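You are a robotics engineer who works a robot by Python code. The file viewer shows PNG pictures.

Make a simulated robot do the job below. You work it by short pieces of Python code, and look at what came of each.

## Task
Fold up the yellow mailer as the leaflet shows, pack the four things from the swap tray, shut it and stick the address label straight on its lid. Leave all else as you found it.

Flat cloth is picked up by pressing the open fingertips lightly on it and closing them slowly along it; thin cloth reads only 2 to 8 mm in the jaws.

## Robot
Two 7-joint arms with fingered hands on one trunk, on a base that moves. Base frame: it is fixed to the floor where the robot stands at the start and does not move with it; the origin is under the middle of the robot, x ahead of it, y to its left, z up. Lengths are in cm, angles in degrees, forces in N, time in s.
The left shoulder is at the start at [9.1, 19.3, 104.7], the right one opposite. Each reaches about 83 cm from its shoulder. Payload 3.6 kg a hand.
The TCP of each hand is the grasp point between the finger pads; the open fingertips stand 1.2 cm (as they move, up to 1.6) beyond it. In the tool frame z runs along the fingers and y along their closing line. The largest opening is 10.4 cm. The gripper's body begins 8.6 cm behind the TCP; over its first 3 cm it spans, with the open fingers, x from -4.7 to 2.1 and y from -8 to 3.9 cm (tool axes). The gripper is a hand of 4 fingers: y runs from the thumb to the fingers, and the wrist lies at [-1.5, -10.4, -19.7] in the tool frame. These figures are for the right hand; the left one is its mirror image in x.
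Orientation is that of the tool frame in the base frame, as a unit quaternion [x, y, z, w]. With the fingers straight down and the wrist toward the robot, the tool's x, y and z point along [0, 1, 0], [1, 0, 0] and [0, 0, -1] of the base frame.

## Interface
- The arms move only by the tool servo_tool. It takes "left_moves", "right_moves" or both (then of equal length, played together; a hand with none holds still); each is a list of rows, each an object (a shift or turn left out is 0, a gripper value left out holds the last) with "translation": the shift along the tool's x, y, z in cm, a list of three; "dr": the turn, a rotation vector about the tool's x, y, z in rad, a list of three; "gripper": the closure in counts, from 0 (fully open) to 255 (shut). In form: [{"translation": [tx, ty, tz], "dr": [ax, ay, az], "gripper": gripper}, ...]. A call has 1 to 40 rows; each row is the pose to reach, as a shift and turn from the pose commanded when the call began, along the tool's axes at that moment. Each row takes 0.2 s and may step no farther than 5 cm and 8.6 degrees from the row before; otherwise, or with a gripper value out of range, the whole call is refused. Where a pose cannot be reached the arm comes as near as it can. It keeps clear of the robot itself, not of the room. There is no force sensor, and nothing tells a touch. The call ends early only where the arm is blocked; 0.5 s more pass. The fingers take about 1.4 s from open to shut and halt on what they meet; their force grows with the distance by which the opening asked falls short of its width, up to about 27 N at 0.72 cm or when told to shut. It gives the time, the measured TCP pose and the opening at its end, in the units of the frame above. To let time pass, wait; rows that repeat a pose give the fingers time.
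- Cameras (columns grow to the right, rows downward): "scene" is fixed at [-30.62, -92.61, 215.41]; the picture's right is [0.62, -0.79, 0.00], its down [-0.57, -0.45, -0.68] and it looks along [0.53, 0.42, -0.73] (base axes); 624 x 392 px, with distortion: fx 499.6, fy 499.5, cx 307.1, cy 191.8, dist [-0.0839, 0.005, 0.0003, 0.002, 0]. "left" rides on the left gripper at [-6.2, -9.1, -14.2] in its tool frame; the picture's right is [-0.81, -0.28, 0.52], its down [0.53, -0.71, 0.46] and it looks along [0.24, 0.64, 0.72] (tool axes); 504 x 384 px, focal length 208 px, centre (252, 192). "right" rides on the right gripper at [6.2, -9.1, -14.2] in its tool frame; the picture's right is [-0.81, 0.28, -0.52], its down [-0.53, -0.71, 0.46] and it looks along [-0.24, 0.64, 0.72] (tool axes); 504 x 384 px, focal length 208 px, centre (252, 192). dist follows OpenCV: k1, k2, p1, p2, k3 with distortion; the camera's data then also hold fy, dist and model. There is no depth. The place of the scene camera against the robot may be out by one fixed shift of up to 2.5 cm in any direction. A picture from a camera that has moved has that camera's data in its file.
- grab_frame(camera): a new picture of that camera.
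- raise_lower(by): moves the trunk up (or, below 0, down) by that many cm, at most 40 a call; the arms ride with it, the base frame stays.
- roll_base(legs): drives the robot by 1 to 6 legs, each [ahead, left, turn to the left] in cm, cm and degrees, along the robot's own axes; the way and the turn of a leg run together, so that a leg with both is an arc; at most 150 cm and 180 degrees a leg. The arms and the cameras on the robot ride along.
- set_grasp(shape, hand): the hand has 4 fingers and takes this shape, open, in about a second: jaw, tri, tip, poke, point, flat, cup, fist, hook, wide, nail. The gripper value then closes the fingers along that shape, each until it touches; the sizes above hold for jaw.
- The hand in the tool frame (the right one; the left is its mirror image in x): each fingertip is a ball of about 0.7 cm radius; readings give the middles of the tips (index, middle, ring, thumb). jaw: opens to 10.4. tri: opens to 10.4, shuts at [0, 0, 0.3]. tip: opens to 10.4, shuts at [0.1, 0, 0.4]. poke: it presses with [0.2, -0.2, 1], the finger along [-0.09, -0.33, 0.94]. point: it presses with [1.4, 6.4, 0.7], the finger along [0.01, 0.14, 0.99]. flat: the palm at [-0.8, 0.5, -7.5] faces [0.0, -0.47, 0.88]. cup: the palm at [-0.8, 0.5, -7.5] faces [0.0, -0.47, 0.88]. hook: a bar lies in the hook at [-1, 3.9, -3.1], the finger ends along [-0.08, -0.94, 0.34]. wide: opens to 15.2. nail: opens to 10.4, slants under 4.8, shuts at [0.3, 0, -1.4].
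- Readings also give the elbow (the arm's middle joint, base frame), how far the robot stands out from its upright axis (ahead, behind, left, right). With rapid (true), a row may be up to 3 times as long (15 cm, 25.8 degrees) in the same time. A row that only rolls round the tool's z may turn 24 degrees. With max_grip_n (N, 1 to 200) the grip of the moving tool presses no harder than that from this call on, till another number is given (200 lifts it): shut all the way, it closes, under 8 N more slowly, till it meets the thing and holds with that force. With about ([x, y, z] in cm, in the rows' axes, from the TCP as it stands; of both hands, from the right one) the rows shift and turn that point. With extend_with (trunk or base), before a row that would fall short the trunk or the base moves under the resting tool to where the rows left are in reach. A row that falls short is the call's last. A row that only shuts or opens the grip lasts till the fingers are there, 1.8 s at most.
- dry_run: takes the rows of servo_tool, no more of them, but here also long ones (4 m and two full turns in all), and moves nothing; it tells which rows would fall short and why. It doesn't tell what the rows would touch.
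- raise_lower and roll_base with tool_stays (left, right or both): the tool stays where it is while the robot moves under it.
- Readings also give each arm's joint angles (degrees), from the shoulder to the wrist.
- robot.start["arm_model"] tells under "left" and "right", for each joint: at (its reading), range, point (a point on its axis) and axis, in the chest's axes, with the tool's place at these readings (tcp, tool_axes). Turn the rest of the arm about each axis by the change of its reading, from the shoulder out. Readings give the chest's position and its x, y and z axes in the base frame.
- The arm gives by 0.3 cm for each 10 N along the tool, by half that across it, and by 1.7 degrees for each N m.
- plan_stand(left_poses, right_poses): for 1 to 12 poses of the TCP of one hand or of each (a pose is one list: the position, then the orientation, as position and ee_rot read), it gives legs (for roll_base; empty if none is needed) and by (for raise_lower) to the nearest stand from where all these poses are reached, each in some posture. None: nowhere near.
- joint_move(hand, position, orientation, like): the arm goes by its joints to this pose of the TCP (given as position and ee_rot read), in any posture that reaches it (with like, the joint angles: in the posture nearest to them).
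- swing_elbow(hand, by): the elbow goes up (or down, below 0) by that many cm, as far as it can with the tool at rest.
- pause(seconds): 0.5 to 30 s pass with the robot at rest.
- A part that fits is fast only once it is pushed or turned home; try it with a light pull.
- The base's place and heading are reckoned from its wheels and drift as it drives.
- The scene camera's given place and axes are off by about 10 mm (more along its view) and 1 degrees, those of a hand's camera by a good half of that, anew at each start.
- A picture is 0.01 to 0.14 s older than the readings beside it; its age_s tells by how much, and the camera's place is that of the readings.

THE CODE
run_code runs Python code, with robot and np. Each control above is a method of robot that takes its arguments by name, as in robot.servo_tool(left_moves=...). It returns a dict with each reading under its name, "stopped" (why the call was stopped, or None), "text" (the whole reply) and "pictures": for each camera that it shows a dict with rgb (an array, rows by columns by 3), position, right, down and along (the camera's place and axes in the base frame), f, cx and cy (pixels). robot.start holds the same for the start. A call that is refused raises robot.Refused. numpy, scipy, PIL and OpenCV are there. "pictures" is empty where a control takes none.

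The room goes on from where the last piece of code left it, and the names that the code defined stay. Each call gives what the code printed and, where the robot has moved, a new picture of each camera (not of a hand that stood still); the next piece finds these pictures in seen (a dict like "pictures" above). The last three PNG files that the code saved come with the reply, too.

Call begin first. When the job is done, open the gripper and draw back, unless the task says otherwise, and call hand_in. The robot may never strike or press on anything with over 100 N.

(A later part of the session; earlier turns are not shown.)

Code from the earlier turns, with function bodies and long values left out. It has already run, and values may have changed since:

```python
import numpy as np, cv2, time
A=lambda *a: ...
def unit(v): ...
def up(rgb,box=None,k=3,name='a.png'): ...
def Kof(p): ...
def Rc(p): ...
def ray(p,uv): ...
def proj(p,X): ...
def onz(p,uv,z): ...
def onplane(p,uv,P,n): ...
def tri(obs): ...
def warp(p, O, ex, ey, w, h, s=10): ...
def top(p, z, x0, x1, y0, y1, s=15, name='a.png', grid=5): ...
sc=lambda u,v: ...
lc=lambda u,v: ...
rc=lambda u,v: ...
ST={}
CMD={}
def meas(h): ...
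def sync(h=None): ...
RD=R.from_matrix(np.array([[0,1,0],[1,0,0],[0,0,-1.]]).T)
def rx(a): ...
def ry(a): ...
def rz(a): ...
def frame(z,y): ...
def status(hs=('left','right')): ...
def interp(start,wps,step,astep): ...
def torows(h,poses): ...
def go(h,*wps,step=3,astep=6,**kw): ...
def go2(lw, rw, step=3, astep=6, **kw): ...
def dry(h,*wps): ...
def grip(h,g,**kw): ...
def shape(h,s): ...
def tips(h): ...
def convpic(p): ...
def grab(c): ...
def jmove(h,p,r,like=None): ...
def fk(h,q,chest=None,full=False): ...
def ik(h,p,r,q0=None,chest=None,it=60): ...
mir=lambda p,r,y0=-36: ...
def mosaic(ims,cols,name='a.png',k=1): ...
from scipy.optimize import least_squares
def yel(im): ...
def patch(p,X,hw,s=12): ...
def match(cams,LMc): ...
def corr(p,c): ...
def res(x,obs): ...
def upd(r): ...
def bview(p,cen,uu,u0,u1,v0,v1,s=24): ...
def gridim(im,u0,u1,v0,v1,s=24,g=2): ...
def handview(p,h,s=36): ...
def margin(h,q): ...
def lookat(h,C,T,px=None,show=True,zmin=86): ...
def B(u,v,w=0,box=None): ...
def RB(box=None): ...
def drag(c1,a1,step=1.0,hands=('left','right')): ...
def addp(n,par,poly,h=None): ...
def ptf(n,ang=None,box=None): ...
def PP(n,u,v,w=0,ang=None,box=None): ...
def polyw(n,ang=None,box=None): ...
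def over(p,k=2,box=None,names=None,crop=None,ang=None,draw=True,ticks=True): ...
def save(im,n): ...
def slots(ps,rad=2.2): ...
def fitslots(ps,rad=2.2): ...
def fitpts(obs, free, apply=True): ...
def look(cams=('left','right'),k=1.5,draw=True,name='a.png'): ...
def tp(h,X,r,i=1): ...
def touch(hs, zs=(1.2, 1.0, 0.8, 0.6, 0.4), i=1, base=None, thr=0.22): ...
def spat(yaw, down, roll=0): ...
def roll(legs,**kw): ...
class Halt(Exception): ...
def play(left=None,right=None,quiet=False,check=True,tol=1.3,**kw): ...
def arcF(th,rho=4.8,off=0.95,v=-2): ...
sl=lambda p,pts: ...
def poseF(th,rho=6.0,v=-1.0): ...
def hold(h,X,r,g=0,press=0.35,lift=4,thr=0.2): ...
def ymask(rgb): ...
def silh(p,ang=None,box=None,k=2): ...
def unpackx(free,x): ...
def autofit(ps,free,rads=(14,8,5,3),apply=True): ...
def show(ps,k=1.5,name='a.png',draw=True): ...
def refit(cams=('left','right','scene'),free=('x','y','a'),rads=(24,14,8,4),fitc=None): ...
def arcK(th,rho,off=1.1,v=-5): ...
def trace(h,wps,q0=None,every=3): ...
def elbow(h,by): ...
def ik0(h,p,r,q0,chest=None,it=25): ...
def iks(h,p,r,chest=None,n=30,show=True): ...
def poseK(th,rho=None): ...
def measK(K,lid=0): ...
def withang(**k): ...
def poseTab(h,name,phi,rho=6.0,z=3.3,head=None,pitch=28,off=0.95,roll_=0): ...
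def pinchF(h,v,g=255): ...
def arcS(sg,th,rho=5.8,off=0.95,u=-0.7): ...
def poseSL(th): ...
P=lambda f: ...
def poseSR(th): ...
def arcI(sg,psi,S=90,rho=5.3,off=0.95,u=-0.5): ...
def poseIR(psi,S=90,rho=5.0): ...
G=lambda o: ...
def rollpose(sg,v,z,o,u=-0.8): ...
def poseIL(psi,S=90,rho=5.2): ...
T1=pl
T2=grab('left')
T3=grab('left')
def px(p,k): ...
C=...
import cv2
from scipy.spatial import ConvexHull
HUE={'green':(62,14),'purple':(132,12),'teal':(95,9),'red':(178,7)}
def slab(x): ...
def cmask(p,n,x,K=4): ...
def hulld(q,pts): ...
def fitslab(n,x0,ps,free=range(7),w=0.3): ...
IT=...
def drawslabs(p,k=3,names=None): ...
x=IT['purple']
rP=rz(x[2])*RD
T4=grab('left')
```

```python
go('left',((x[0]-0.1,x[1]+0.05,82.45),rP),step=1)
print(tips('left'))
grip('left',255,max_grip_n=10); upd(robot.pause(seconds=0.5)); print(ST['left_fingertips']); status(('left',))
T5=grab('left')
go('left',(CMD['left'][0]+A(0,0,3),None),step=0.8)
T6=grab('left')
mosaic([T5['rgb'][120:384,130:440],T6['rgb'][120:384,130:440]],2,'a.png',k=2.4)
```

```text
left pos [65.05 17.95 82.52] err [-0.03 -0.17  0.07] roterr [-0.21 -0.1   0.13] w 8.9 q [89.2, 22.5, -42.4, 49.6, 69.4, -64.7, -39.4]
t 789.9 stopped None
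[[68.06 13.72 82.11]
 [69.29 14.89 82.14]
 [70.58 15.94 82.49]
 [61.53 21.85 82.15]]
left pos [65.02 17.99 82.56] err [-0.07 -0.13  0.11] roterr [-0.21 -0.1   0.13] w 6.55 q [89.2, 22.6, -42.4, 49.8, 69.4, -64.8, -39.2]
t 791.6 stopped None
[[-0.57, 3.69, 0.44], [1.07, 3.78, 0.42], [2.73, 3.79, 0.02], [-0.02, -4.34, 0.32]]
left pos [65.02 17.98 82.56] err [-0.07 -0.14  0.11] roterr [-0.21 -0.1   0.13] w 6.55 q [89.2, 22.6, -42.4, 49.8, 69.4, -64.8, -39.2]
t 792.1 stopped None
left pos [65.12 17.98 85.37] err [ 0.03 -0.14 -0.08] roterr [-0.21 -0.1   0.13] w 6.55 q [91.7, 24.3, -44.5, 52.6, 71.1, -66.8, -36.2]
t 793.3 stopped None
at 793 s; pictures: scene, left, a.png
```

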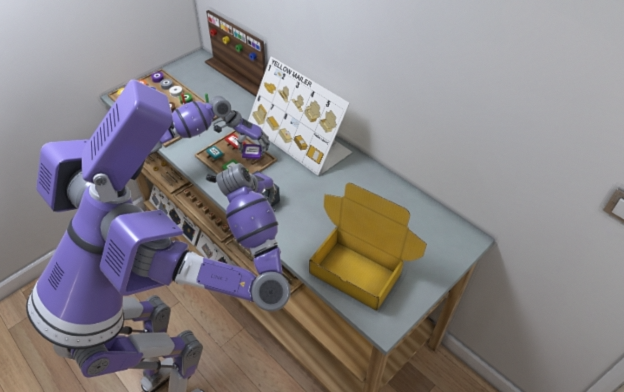

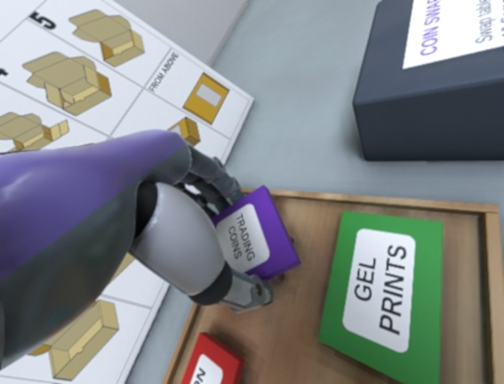

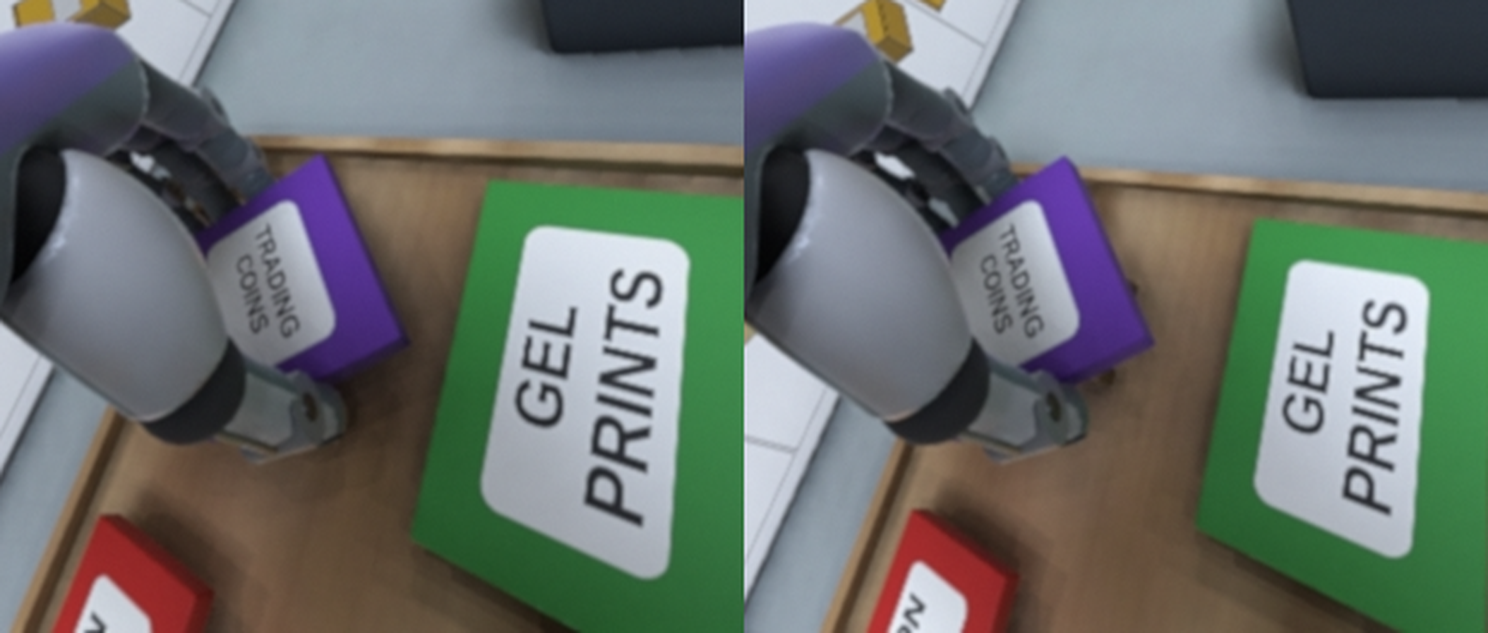

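```python
go('left',((64.5,18,92),None),((55,20,100),rz(-20)*RD),((48,20,100),rz(0)*RD),step=2)
roll([[0,-52,0]]); status()
ps=refit(('left','right','scene'),fitc=('left','right')); show(ps)
```

```text
left pos [ 48.02  20.02 100.23] err [0.02 0.02 0.23] roterr [ 0.11 -0.4   0.39] w 6.55 q [88.6, 46.9, -40.8, 122.8, 50.3, -101.9, 51.9]
t 796.7 stopped None
base [-8.98, -48.9, -8.1] None
left pos [ 48.68 -31.76 100.25] err [0. 0. 0.] roterr [0. 0. 0.] w 6.55 q [88.6, 47.0, -40.8, 122.8, 50.6, -101.9, 51.7]
right pos [ 39.71 -68.33 104.1 ] err [0. 0. 0.] roterr [0. 0. 0.] w 0.95 q [88.4, 57.1, -31.1, 137.3, 70.1, -101.1, 47.9]
t 801.6 stopped None
{'x': 54.57, 'y': -43.74, 'a': 11.77} n 256 med 0.51 {}
at 802 s; pictures: scene, right, left, a.png
```

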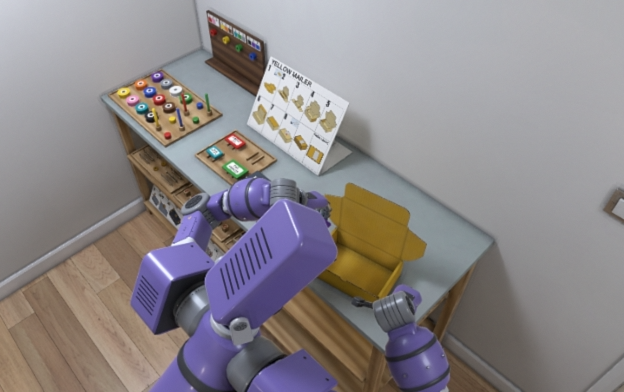

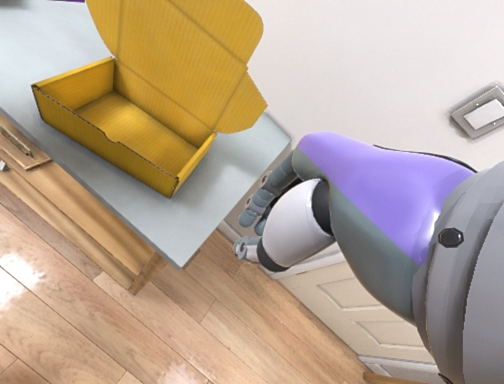

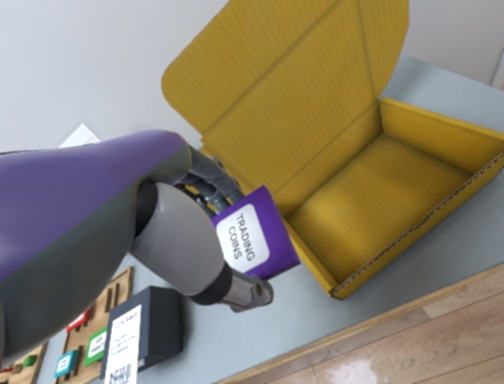

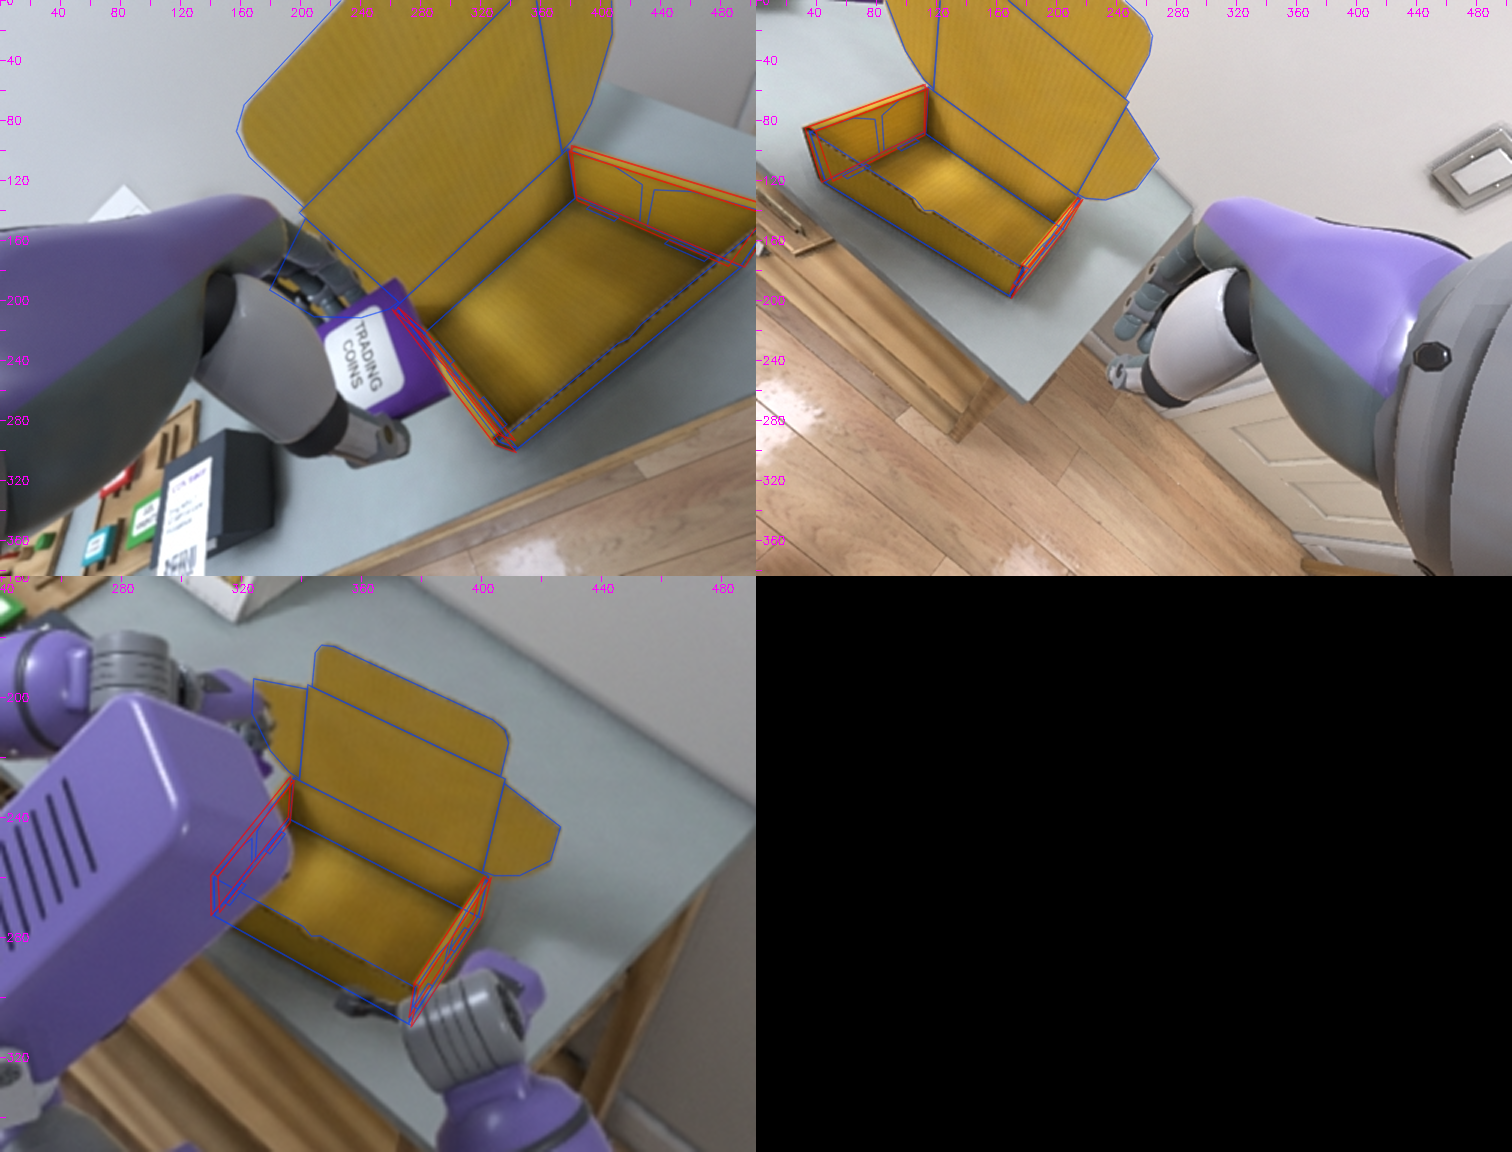

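```python
rB=RB()*RD
go('left',(B(-2,0,17),rB),(B(0,-4.5,12),rB),(B(0,-4.5,4),rB),step=2)
print(tips('left'))
ps=refit(('left','right'),rads=(8,4,3)); show(ps)
```

```text
left pos [ 55.61 -48.1   84.08] err [ 0.12  0.04 -0.2 ] roterr [ 0.13  0.19 -0.11] w 6.55 q [87.4, 17.5, -67.1, 92.7, 23.3, -92.4, 73.2]
t 804.9 stopped None
[[ 59.33 -47.91  83.63]
 [ 59.09 -46.23  83.68]
 [ 58.77 -44.66  84.06]
 [ 51.36 -49.    83.77]]
{'x': 54.69, 'y': -44.0, 'a': 11.84} n 160 med 0.4 {}
at 805 s; pictures: scene, left, a.png
```

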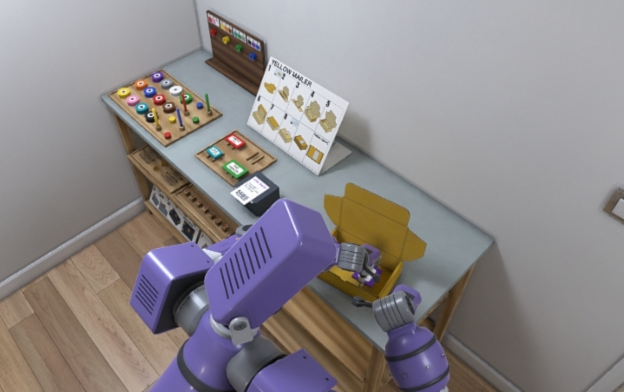

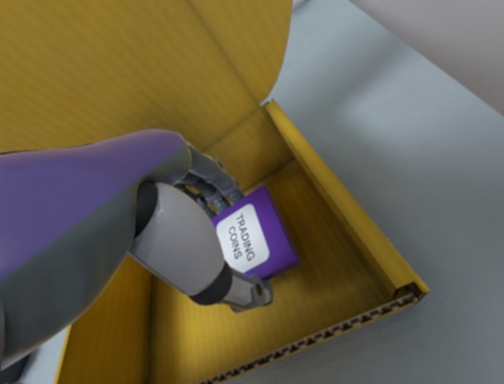

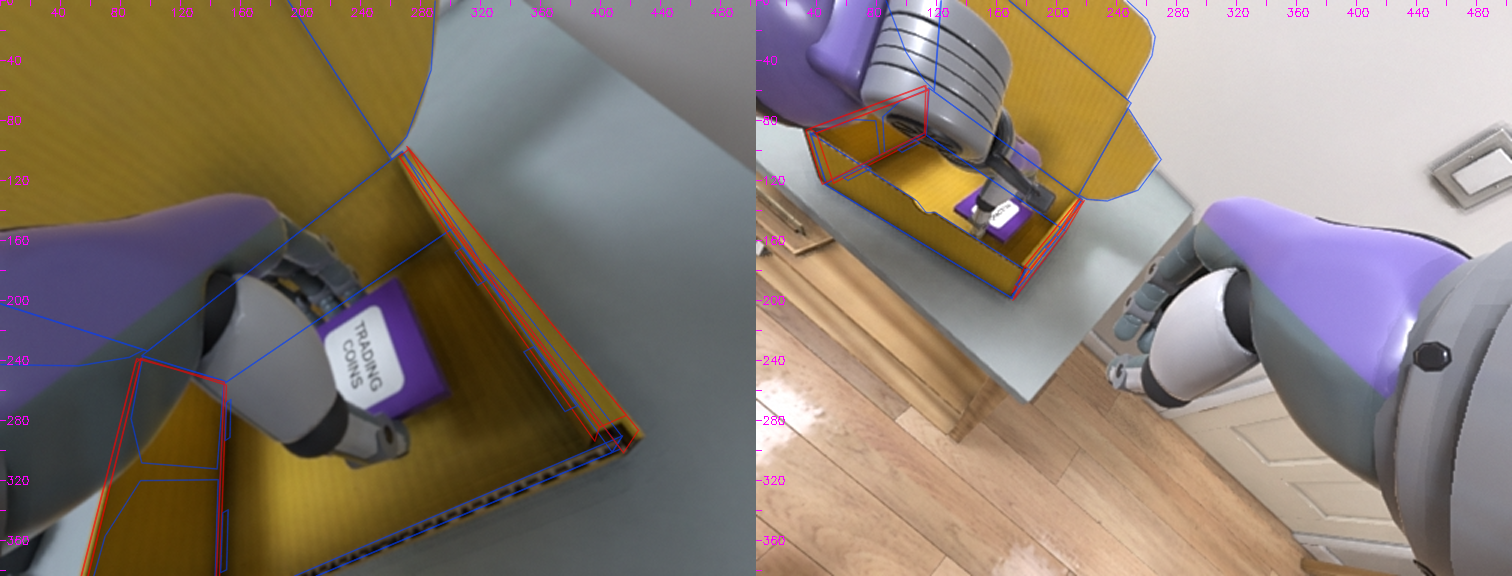

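```python
go('left',(B(0.3,-4.5,1.7),rB),step=0.8)
touch(('left',),thr=0.15)
go('left',(CMD['left'][0]+A(0,0,0.15),None),quiet=True)
print(tips('left'))
grip('left',G(7.9)); upd(robot.pause(seconds=0.5)); print(ST['left_fingertips'])
go('left',(B(0.3,-4.5,4),rB),(B(0,-3,12),rB),(B(-3,3,17),rz(5)*RD),step=2)
ps=refit(('left','right'),rads=(8,4,3)); show(ps)
```

```text
left pos [ 55.85 -48.34  81.97] err [-0.06  0.   -0.01] roterr [ 0.13  0.19 -0.11] w 6.58 q [85.8, 16.6, -68.0, 89.6, 21.5, -89.2, 73.3]
t 805.8 stopped None
left touch: tips z [81.15 81.11 81.49 81.14] lag 0.41 arm err [ 0.04 -0.07  0.31]
[[ 59.52 -48.16  81.15]
 [ 59.44 -46.57  81.11]
 [ 59.11 -44.96  81.49]
 [ 51.7  -49.29  81.14]]
left pos [ 55.89 -48.32  81.36] err [-0.02  0.03  0.03] roterr [ 0.03 -0.16 -0.11] w 7.97 q [85.3, 16.6, -68.2, 89.3, 20.7, -88.4, 73.5]
t 809.9 stopped None
[[-0.56, 4.14, 0.38], [1.1, 4.2, 0.43], [2.68, 3.91, -0.04], [-0.03, -4.27, 0.41]]
left pos [ 51.24 -41.54  97.38] err [0.1  0.14 0.1 ] roterr [ 0.16  0.02 -0.23] w 7.88 q [94.6, 30.1, -55.1, 113.9, 39.2, -105.8, 64.8]
t 813.3 stopped None
{'x': 54.57, 'y': -43.79, 'a': 11.26} n 250 med 0.44 {}
at 813 s; pictures: scene, left, a.png
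```

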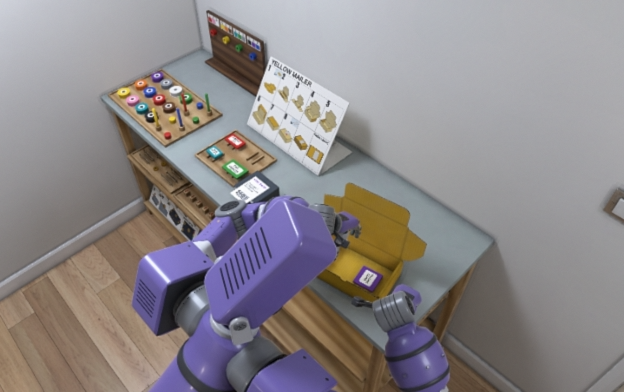

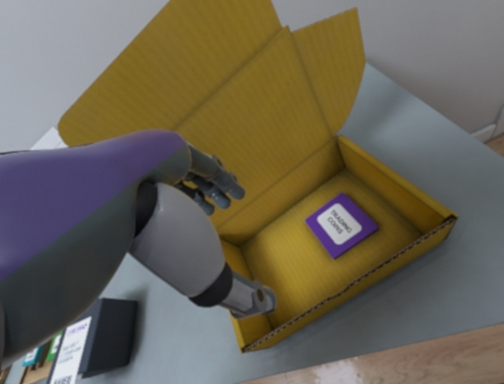

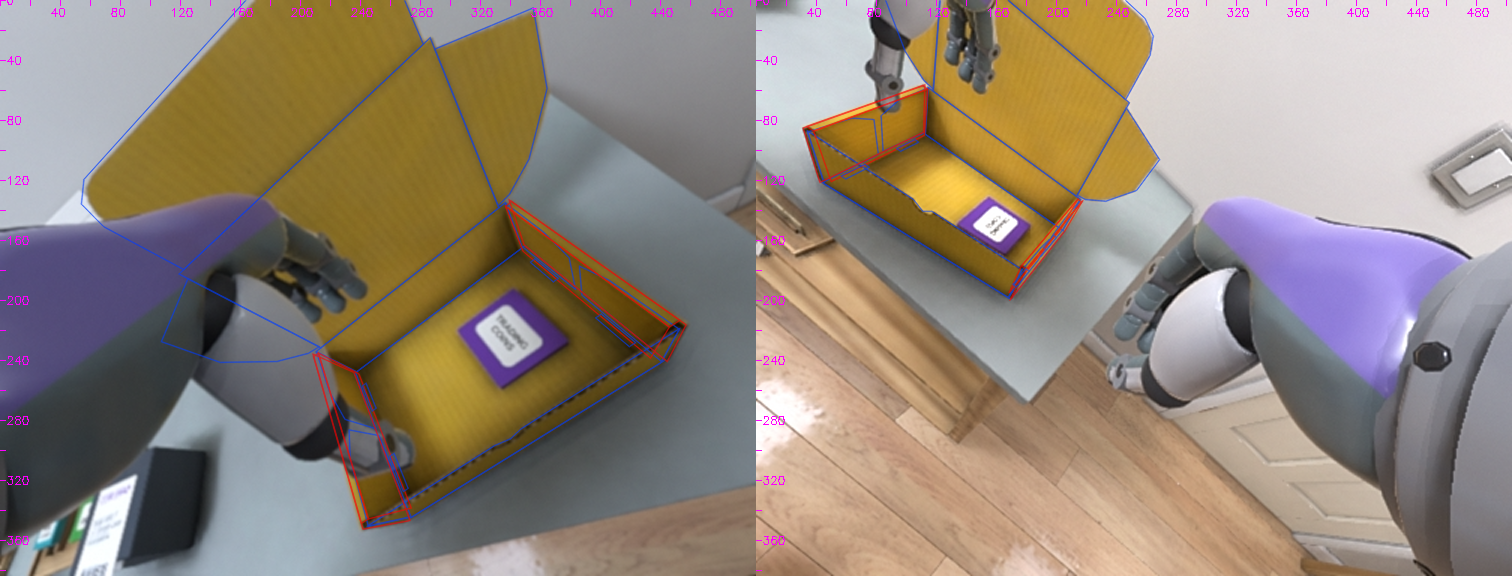

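```python
ITP=IT.pop('purple')
def totray():
    p=CMD['left'][0]
    go('left',((48,-31.8,100),RD,G(8)),quiet=True)
    roll([[0,52,0]])
    go('left',((53,28,95),RD),quiet=True); upd(robot.pause(seconds=0.5))
    p=grab('left'); d=[]
    for n in IT:
        y=fitslab(n,IT[n],[p],free=(0,1,2),w=0.05); y=fitslab(n,y,[p],free=(0,1,2),w=0.05); d.append(y-IT[n]); IT[n]=y
    print('shift',np.round(d,2)[:,:3]); return p
p=totray(); up(drawslabs(p,2.5),None,1,'a.png')
```

```text
base [-2.17, 3.07, -7.0] None
green [56.91 18.27  0.97  5.73  8.72 82.54  0.59] med 0.16
green [56.91 18.27  0.97  5.73  8.72 82.54  0.59] med 0.16
teal [56.94 30.84 -2.3   3.88  5.6  82.86  0.79] med 0.24
teal [56.94 30.84 -2.3   3.88  5.6  82.86  0.79] med 0.24
red [66.77 30.42  0.29  4.05  7.81 82.94  1.24] med 0.49
red [66.77 30.42  0.29  4.05  7.81 82.94  1.24] med 0.49
shift [[ 1.01  0.13  0.25]
 [ 1.03  0.15  0.02]
 [ 0.99  0.17 -0.35]]
at 821 s; pictures: scene, right, left, a.png
```

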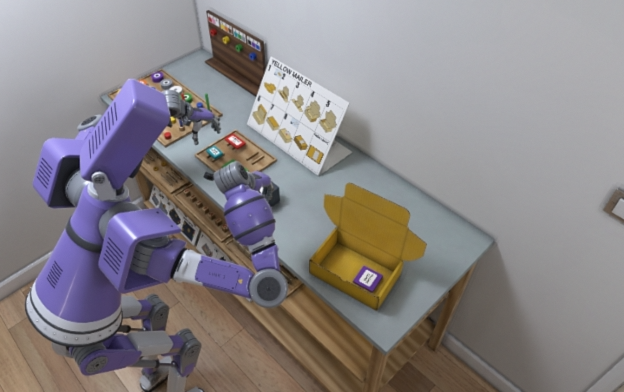

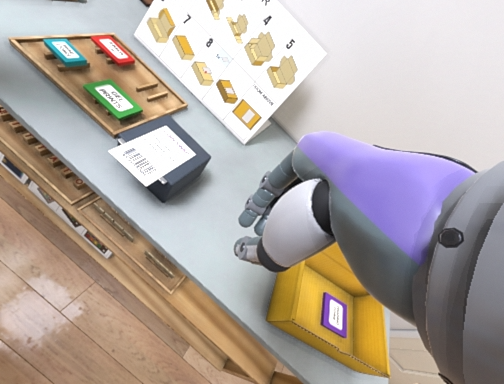

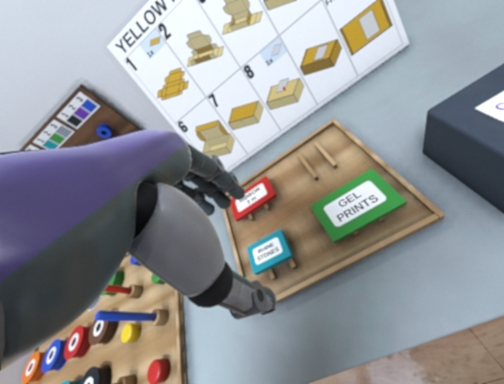

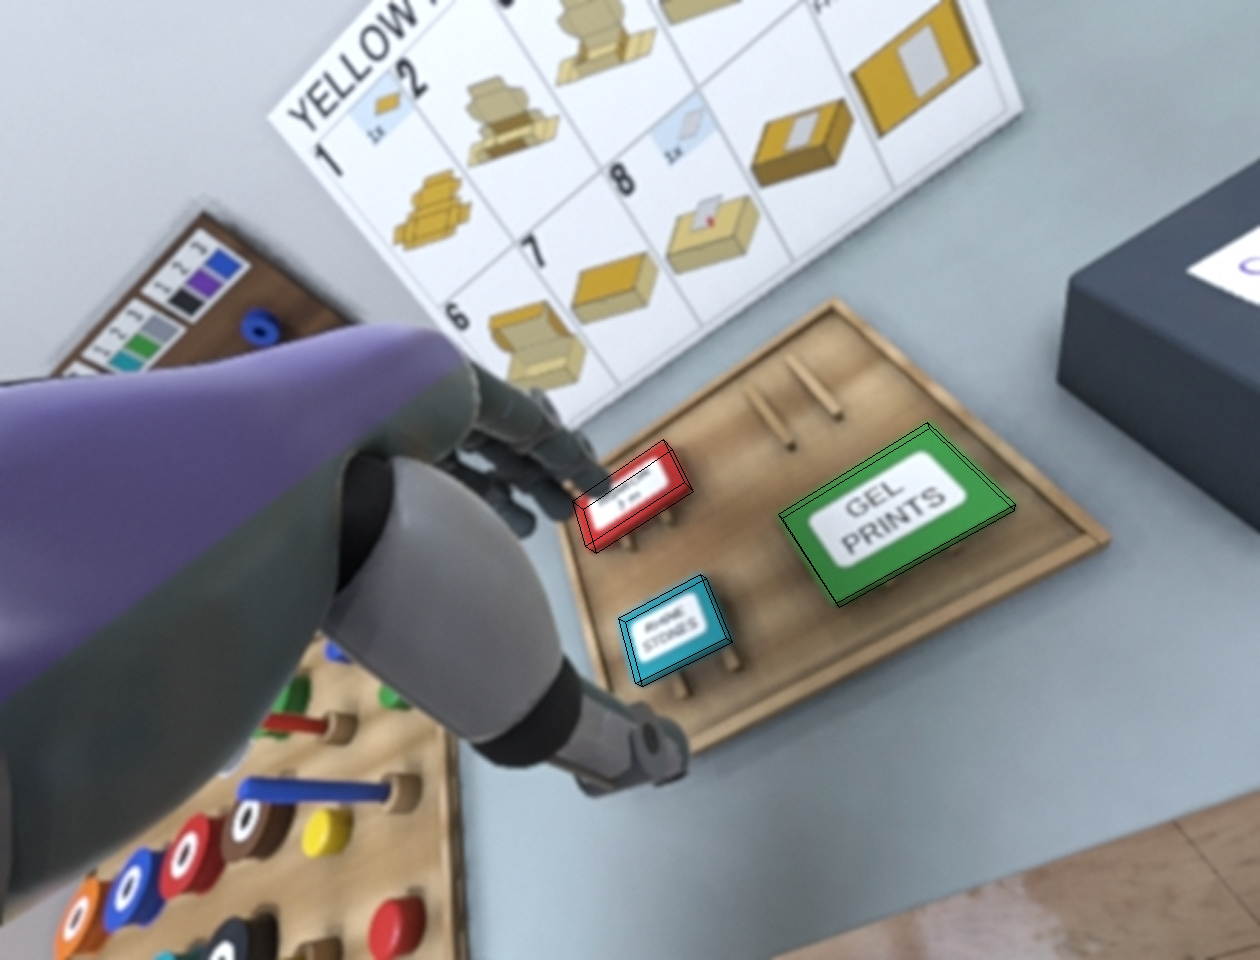

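```python
print([onz(T3,px(q,2.5),81.4).round(2) for q in [(868,414),(934,375),(652,541),(708,512),(604,422),(645,392)]])
x=IT['green']; rP=rz(x[2])*RD
go('left',((x[0]+0.2,x[1]-0.2,90),rP,G(7.6)),((x[0]+0.2,x[1]-0.2,85.5),rP),step=2)
upd(robot.pause(seconds=0.5)); print(tips('left'))
T4=grab('left'); up(drawslabs(T4,2.5),None,1,'a.png')
fitslab('green',IT['green'],[T4],free=(0,1,2))
```

```text
[array([53.12, 19.59, 81.4 ]), array([53.04, 16.4 , 81.4 ]), array([53.45, 31.79, 81.4 ]), array([53.15, 28.42, 81.4 ]), array([63.4 , 31.93, 81.4 ]), array([63.48, 28.62, 81.4 ])]
left pos [57.33 18.16 85.4 ] err [ 0.21  0.09 -0.1 ] roterr [-0.09  0.08 -0.1 ] w 7.71 q [81.2, 36.8, -54.0, 99.4, 33.5, -79.3, 49.2]
t 823.5 stopped None
[[61.85 17.67 85.06]
 [61.71 19.34 84.98]
 [61.91 21.02 85.45]
 [52.71 18.14 85.1 ]]
green [56.85 18.24  0.67  5.73  8.72 82.54  0.59] med 0.6
at 824 s; pictures: scene, left, a.png
```

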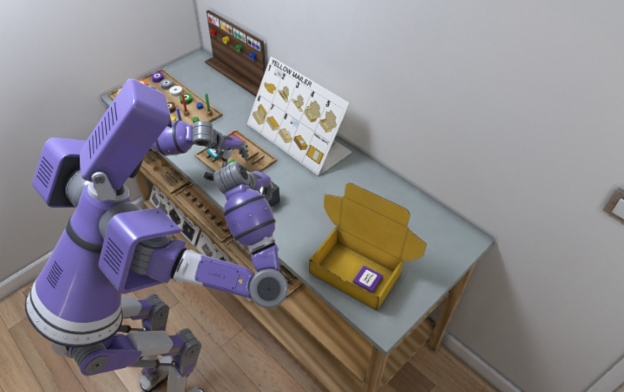

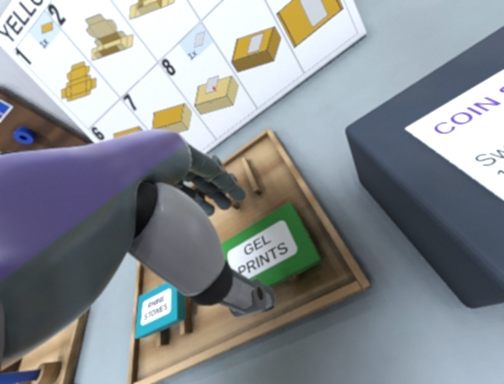

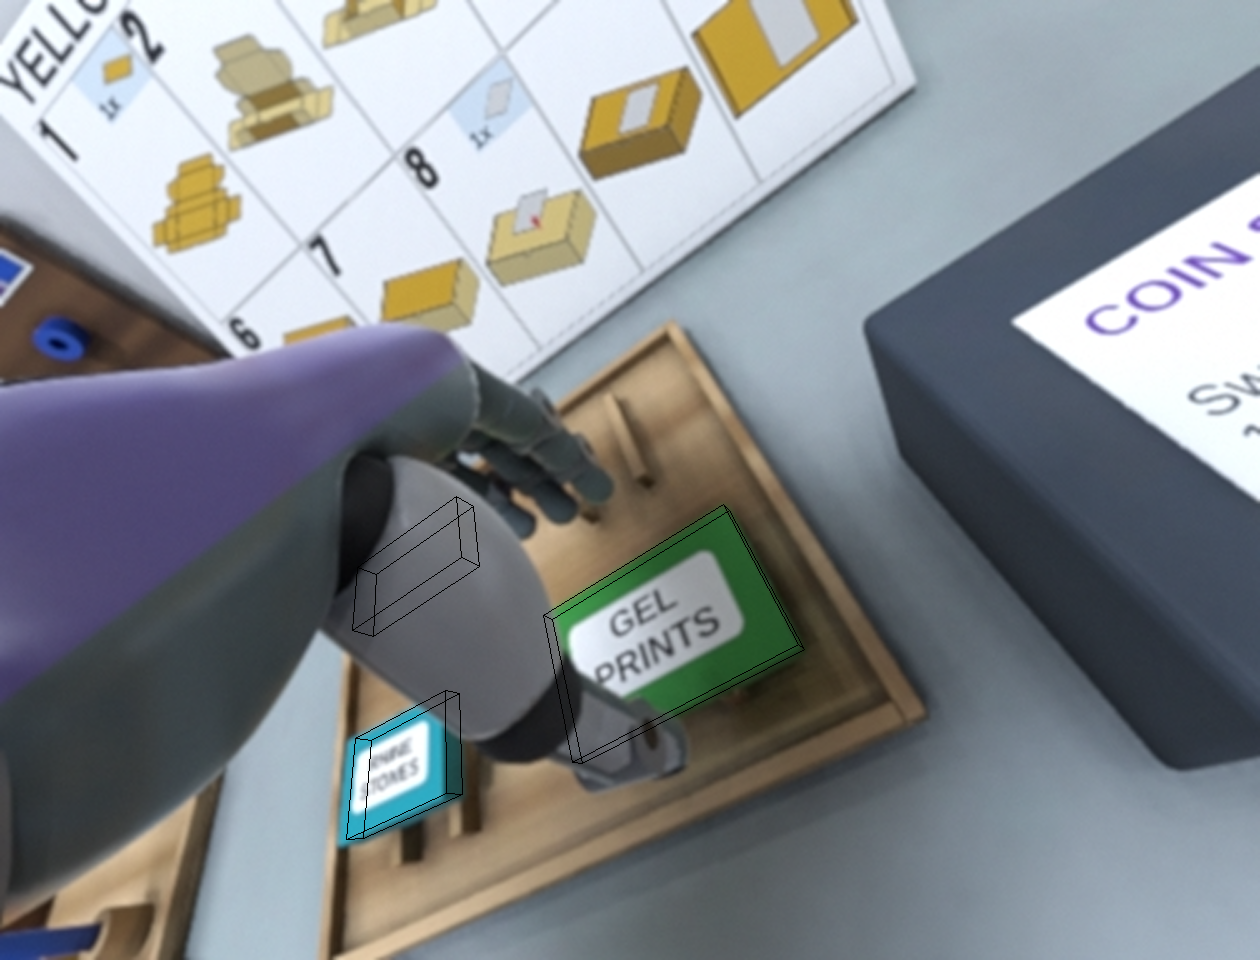

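```python
def pickup(P,rP):
    go('left',(P,rP),step=1)
    print(tips('left'))
    grip('left',255,max_grip_n=10); upd(robot.pause(seconds=0.5)); print(ST['left_fingertips'])
    T5=grab('left')
    go('left',(CMD['left'][0]+A(0,0,3),None),step=0.8); print(ST['left_fingertips'])
    T6=grab('left')
    mosaic([T5['rgb'][120:384,130:440],T6['rgb'][120:384,130:440]],2,'a.png',k=2.4)
pickup((56.95,17.8,82.55),rP)
```

```text
left pos [57.09 17.57 82.55] err [ 0.14 -0.23  0.  ] roterr [ 0.08  0.09 -0.1 ] w 7.72 q [78.4, 36.0, -55.0, 97.8, 30.6, -76.2, 49.9]
t 824.9 stopped None
[[61.63 17.06 82.19]
 [61.48 18.74 82.11]
 [61.68 20.41 82.59]
 [52.37 17.4  82.22]]
left pos [57.11 17.56 82.53] err [ 0.16 -0.24 -0.02] roterr [ 0.   0.  -0.1] w 5.44 q [78.4, 36.0, -55.0, 97.9, 30.6, -76.1, 50.0]
t 826.4 stopped None
[[-0.58, 3.15, 0.35], [1.11, 3.18, 0.38], [2.8, 3.2, 0.0], [-0.14, -3.62, 0.3]]
left pos [56.82 17.6  85.53] err [-0.13 -0.2  -0.02] roterr [ 0.   0.  -0.1] w 5.13 q [81.5, 37.1, -54.8, 100.5, 33.5, -79.6, 50.2]
t 828.1 stopped None
[[-0.58, 3.15, 0.35], [1.11, 3.18, 0.38], [2.8, 3.2, 0.0], [-0.14, -3.62, 0.3]]
at 828 s; pictures: scene, left, a.png
```

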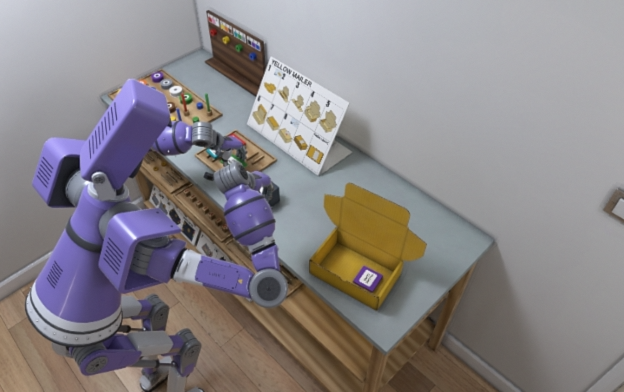

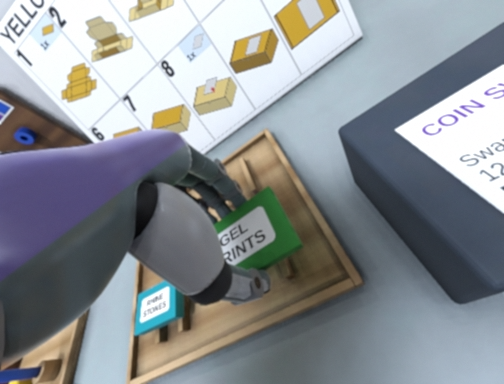

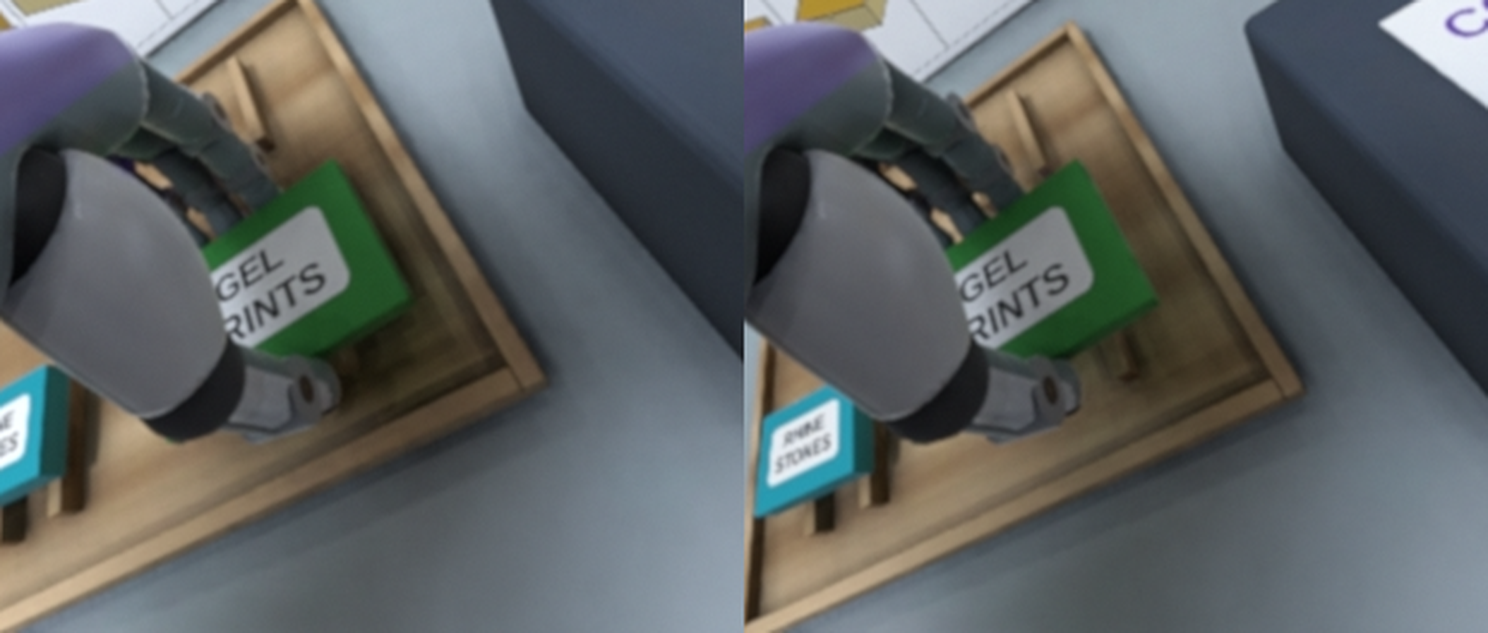

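```python
def tobox():
    p=CMD['left'][0]
    go('left',((p[0],p[1],93),None),((48,21,100),RD),step=2,quiet=True)
    roll([[0,-52,0]])
    return refit(('left','right'),rads=(24,14,8,4))
ps=tobox(); rB=RB()*RD
go('left',(B(-2,3.6,17),rB),(B(0.3,3.6,12),rB),(B(0.3,3.6,4),rB),step=2)
ps=refit(('left','right'),rads=(8,4,3)); show(ps)
```

```text
base [-8.63, -47.93, -7.3] None
{'x': 54.95, 'y': -43.77, 'a': 11.52} n 256 med 0.37 {}
left pos [ 54.52 -40.23  84.24] err [-0.   -0.05 -0.04] roterr [-0.25  0.04 -0.34] w 5.09 q [84.6, 29.6, -64.6, 103.2, 26.2, -90.5, 71.1]
t 838.5 stopped None
{'x': 55.12, 'y': -43.91, 'a': 11.53} n 192 med 0.71 {}
at 838 s; pictures: scene, right, left, a.png
```

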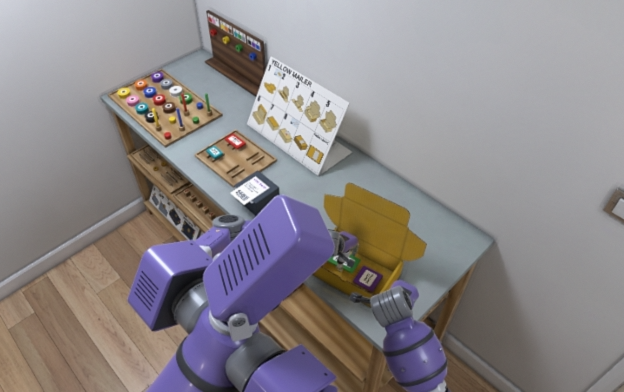

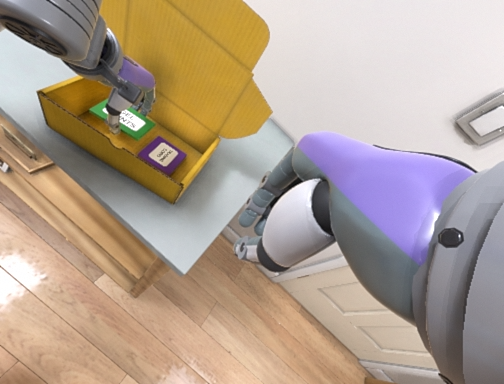

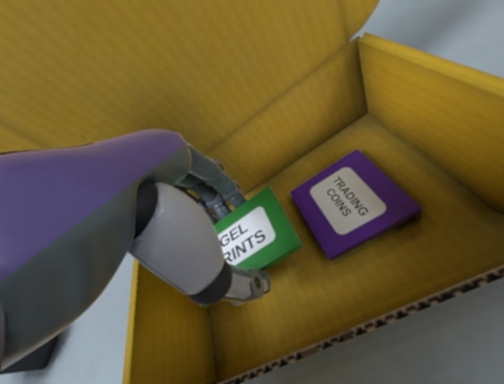

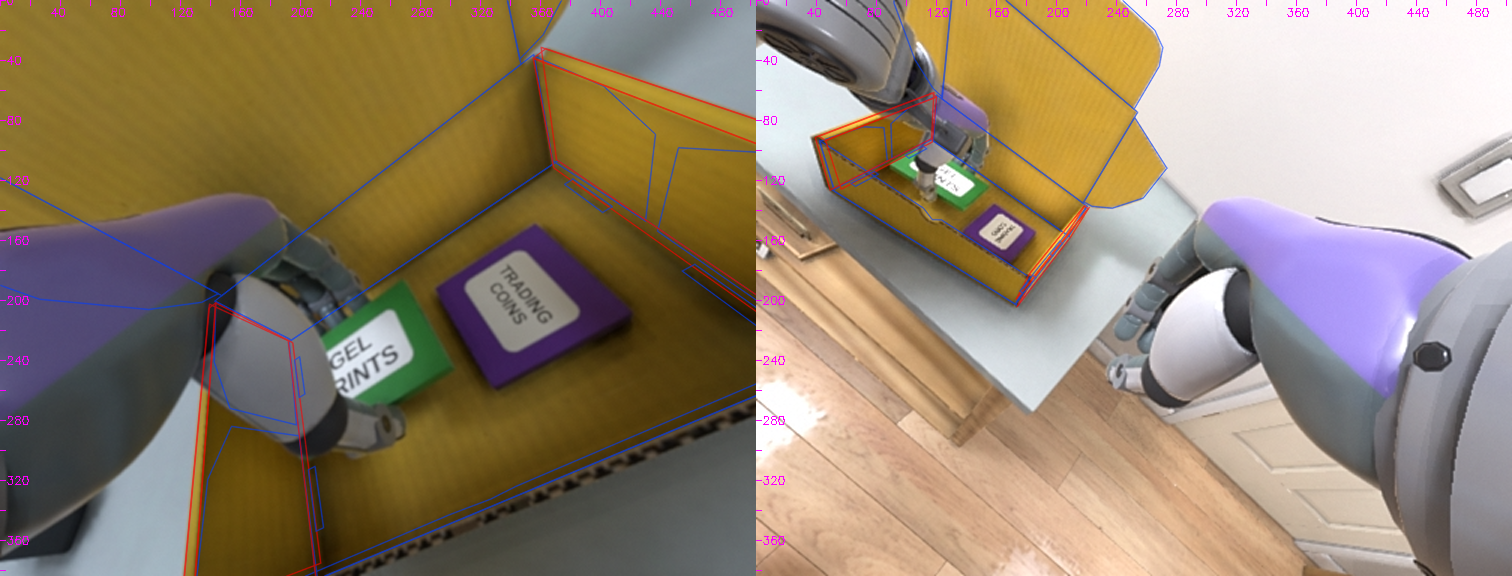

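```python
up(ps[0]['rgb'],(280,130,440,280),6,'b.png')
def putdown(u,v,wz,op,rB):
    go('left',(B(u,v,wz+0.5),rB),step=0.8,quiet=True)
    touch(('left',),thr=0.15)
    go('left',(CMD['left'][0]+A(0,0,0.2),None),quiet=True)
    print(tips('left'))
    grip('left',G(op)); upd(robot.pause(seconds=0.5)); print(ST['left_fingertips'])
    go('left',(B(u,v,wz+3),rB),(B(u-0.5,v,12),rB),(B(-3,3,17),rz(5)*RD),step=2)
    ps=refit(('left','right'),rads=(8,4,3)); show(ps); return ps
ps=putdown(0.5,3.6,1.2,6.8,rB)
```

```text
left touch: tips z [81.07 81.04 81.48 81.16] lag 0.25 arm err [0.05 0.05 0.26]
[[ 58.04 -40.21  81.06]
 [ 57.78 -38.57  81.03]
 [ 57.45 -36.88  81.47]
 [ 51.35 -41.    81.17]]
left pos [ 54.9  -40.22  81.45] err [0.01 0.06 0.07] roterr [-0.13 -0.19 -0.34] w 6.9 q [82.8, 29.2, -66.7, 100.0, 23.8, -86.3, 72.0]
t 843.3 stopped None
[[-0.62, 4.11, 0.37], [1.11, 4.33, 0.37], [2.7, 4.11, -0.06], [-0.07, -4.2, 0.28]]
left pos [ 51.61 -41.56  97.32] err [0.03 0.01 0.04] roterr [-0.05 -0.25  0.09] w 6.67 q [96.3, 29.4, -57.9, 113.4, 39.7, -104.8, 66.8]
t 846.1 stopped None
{'x': 54.93, 'y': -43.87, 'a': 11.47} n 259 med 0.41 {}
at 846 s; pictures: scene, left, b.png, a.png
```

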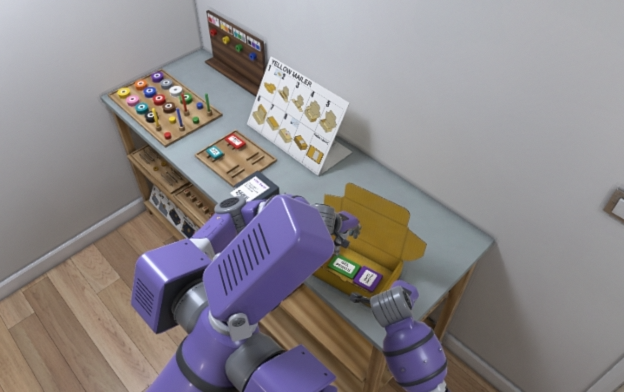

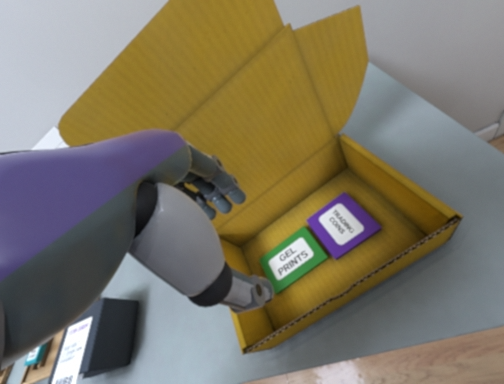

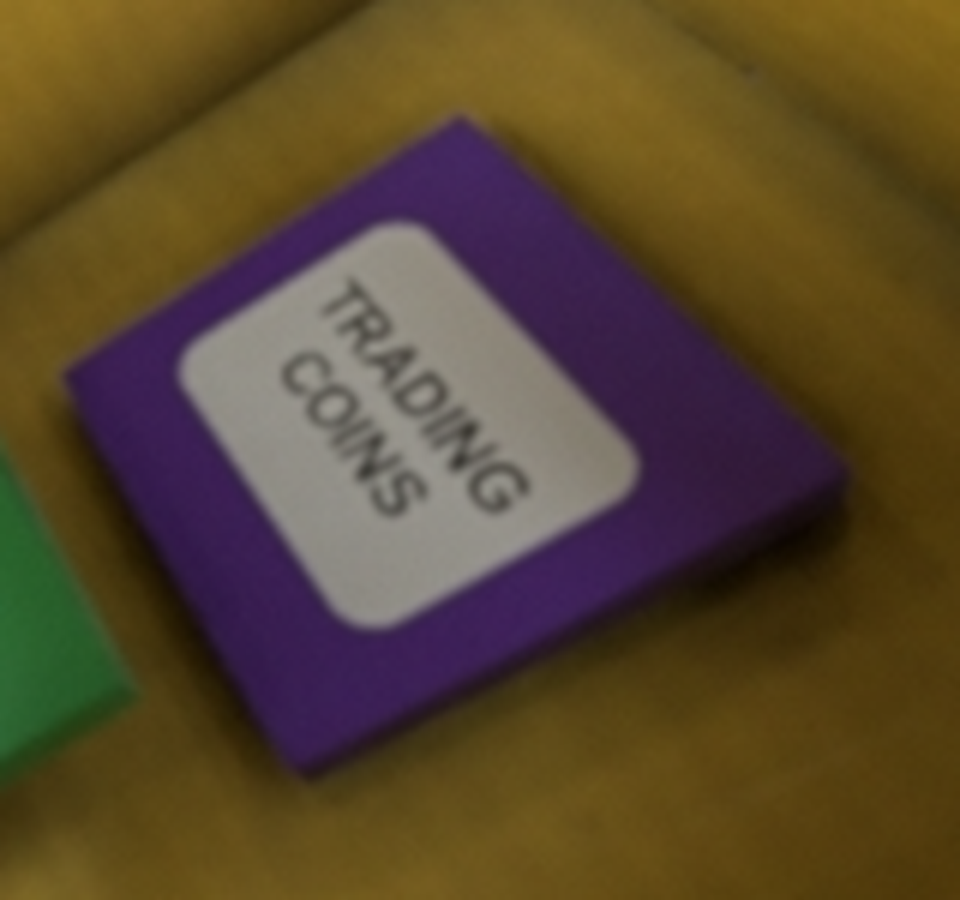

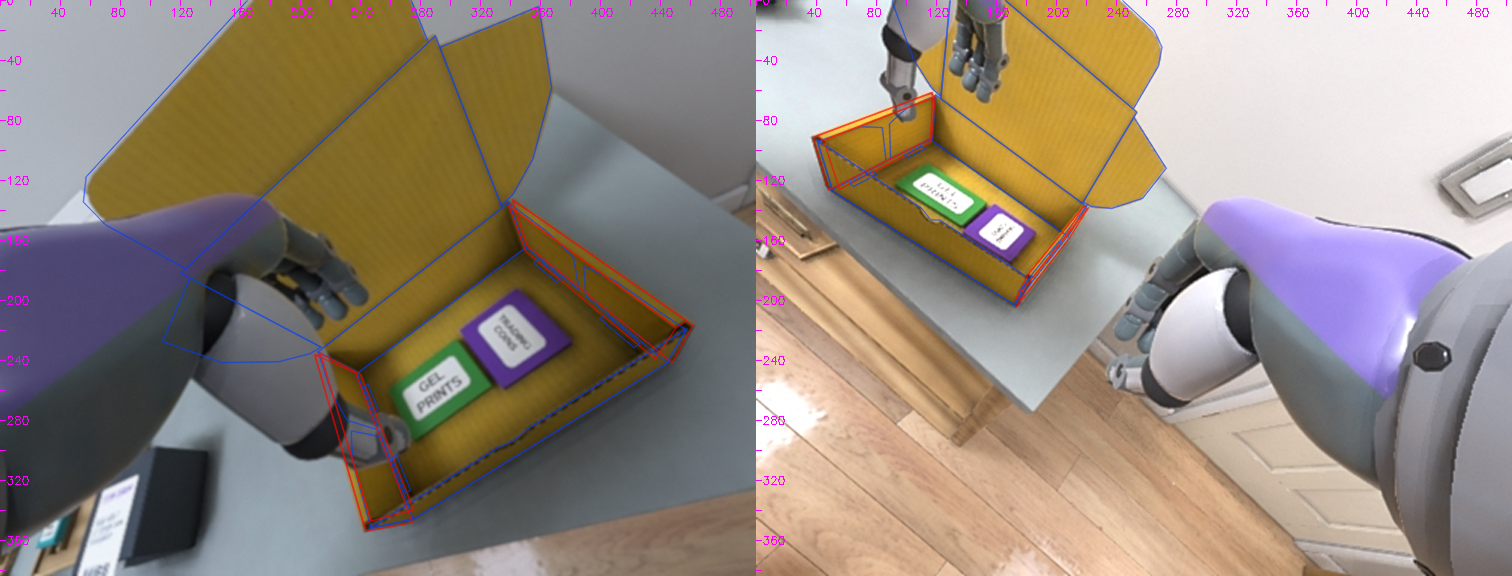

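```python
ITG=IT.pop('green')
p=totray()
x=IT['red']; rP=rz(x[2])*RD
go('left',((x[0]+0.1,x[1]-0.3,90),rP,G(6.2)),((x[0]+0.1,x[1]-0.3,86),rP),step=2)
upd(robot.pause(seconds=0.5)); print(tips('left'))
T4=grab('left'); mosaic([drawslabs(p,1.5),drawslabs(T4,1.5)],2,'a.png')
```

```text
base [-1.71, 4.08, -7.3] None
teal [57.06 30.74 -2.37  3.88  5.6  82.86  0.79] med 0.24
teal [57.06 30.74 -2.37  3.88  5.6  82.86  0.79] med 0.24
red [66.89 30.27 -0.42  4.05  7.81 82.94  1.24] med 0.54
red [66.89 30.27 -0.42  4.05  7.81 82.94  1.24] med 0.54
shift [[ 0.12 -0.1  -0.07]
 [ 0.12 -0.16 -0.71]]
left pos [66.79 30.02 85.98] err [-0.2   0.05 -0.02] roterr [ 0.25 -0.07 -0.09] w 6.17 q [89.5, 36.7, -51.4, 69.2, 46.1, -63.9, 24.1]
t 856.6 stopped None
[[70.57 29.4  85.63]
 [70.63 31.05 85.64]
 [70.72 32.68 86.09]
 [62.87 30.05 85.7 ]]
at 857 s; pictures: scene, right, left, a.png
```

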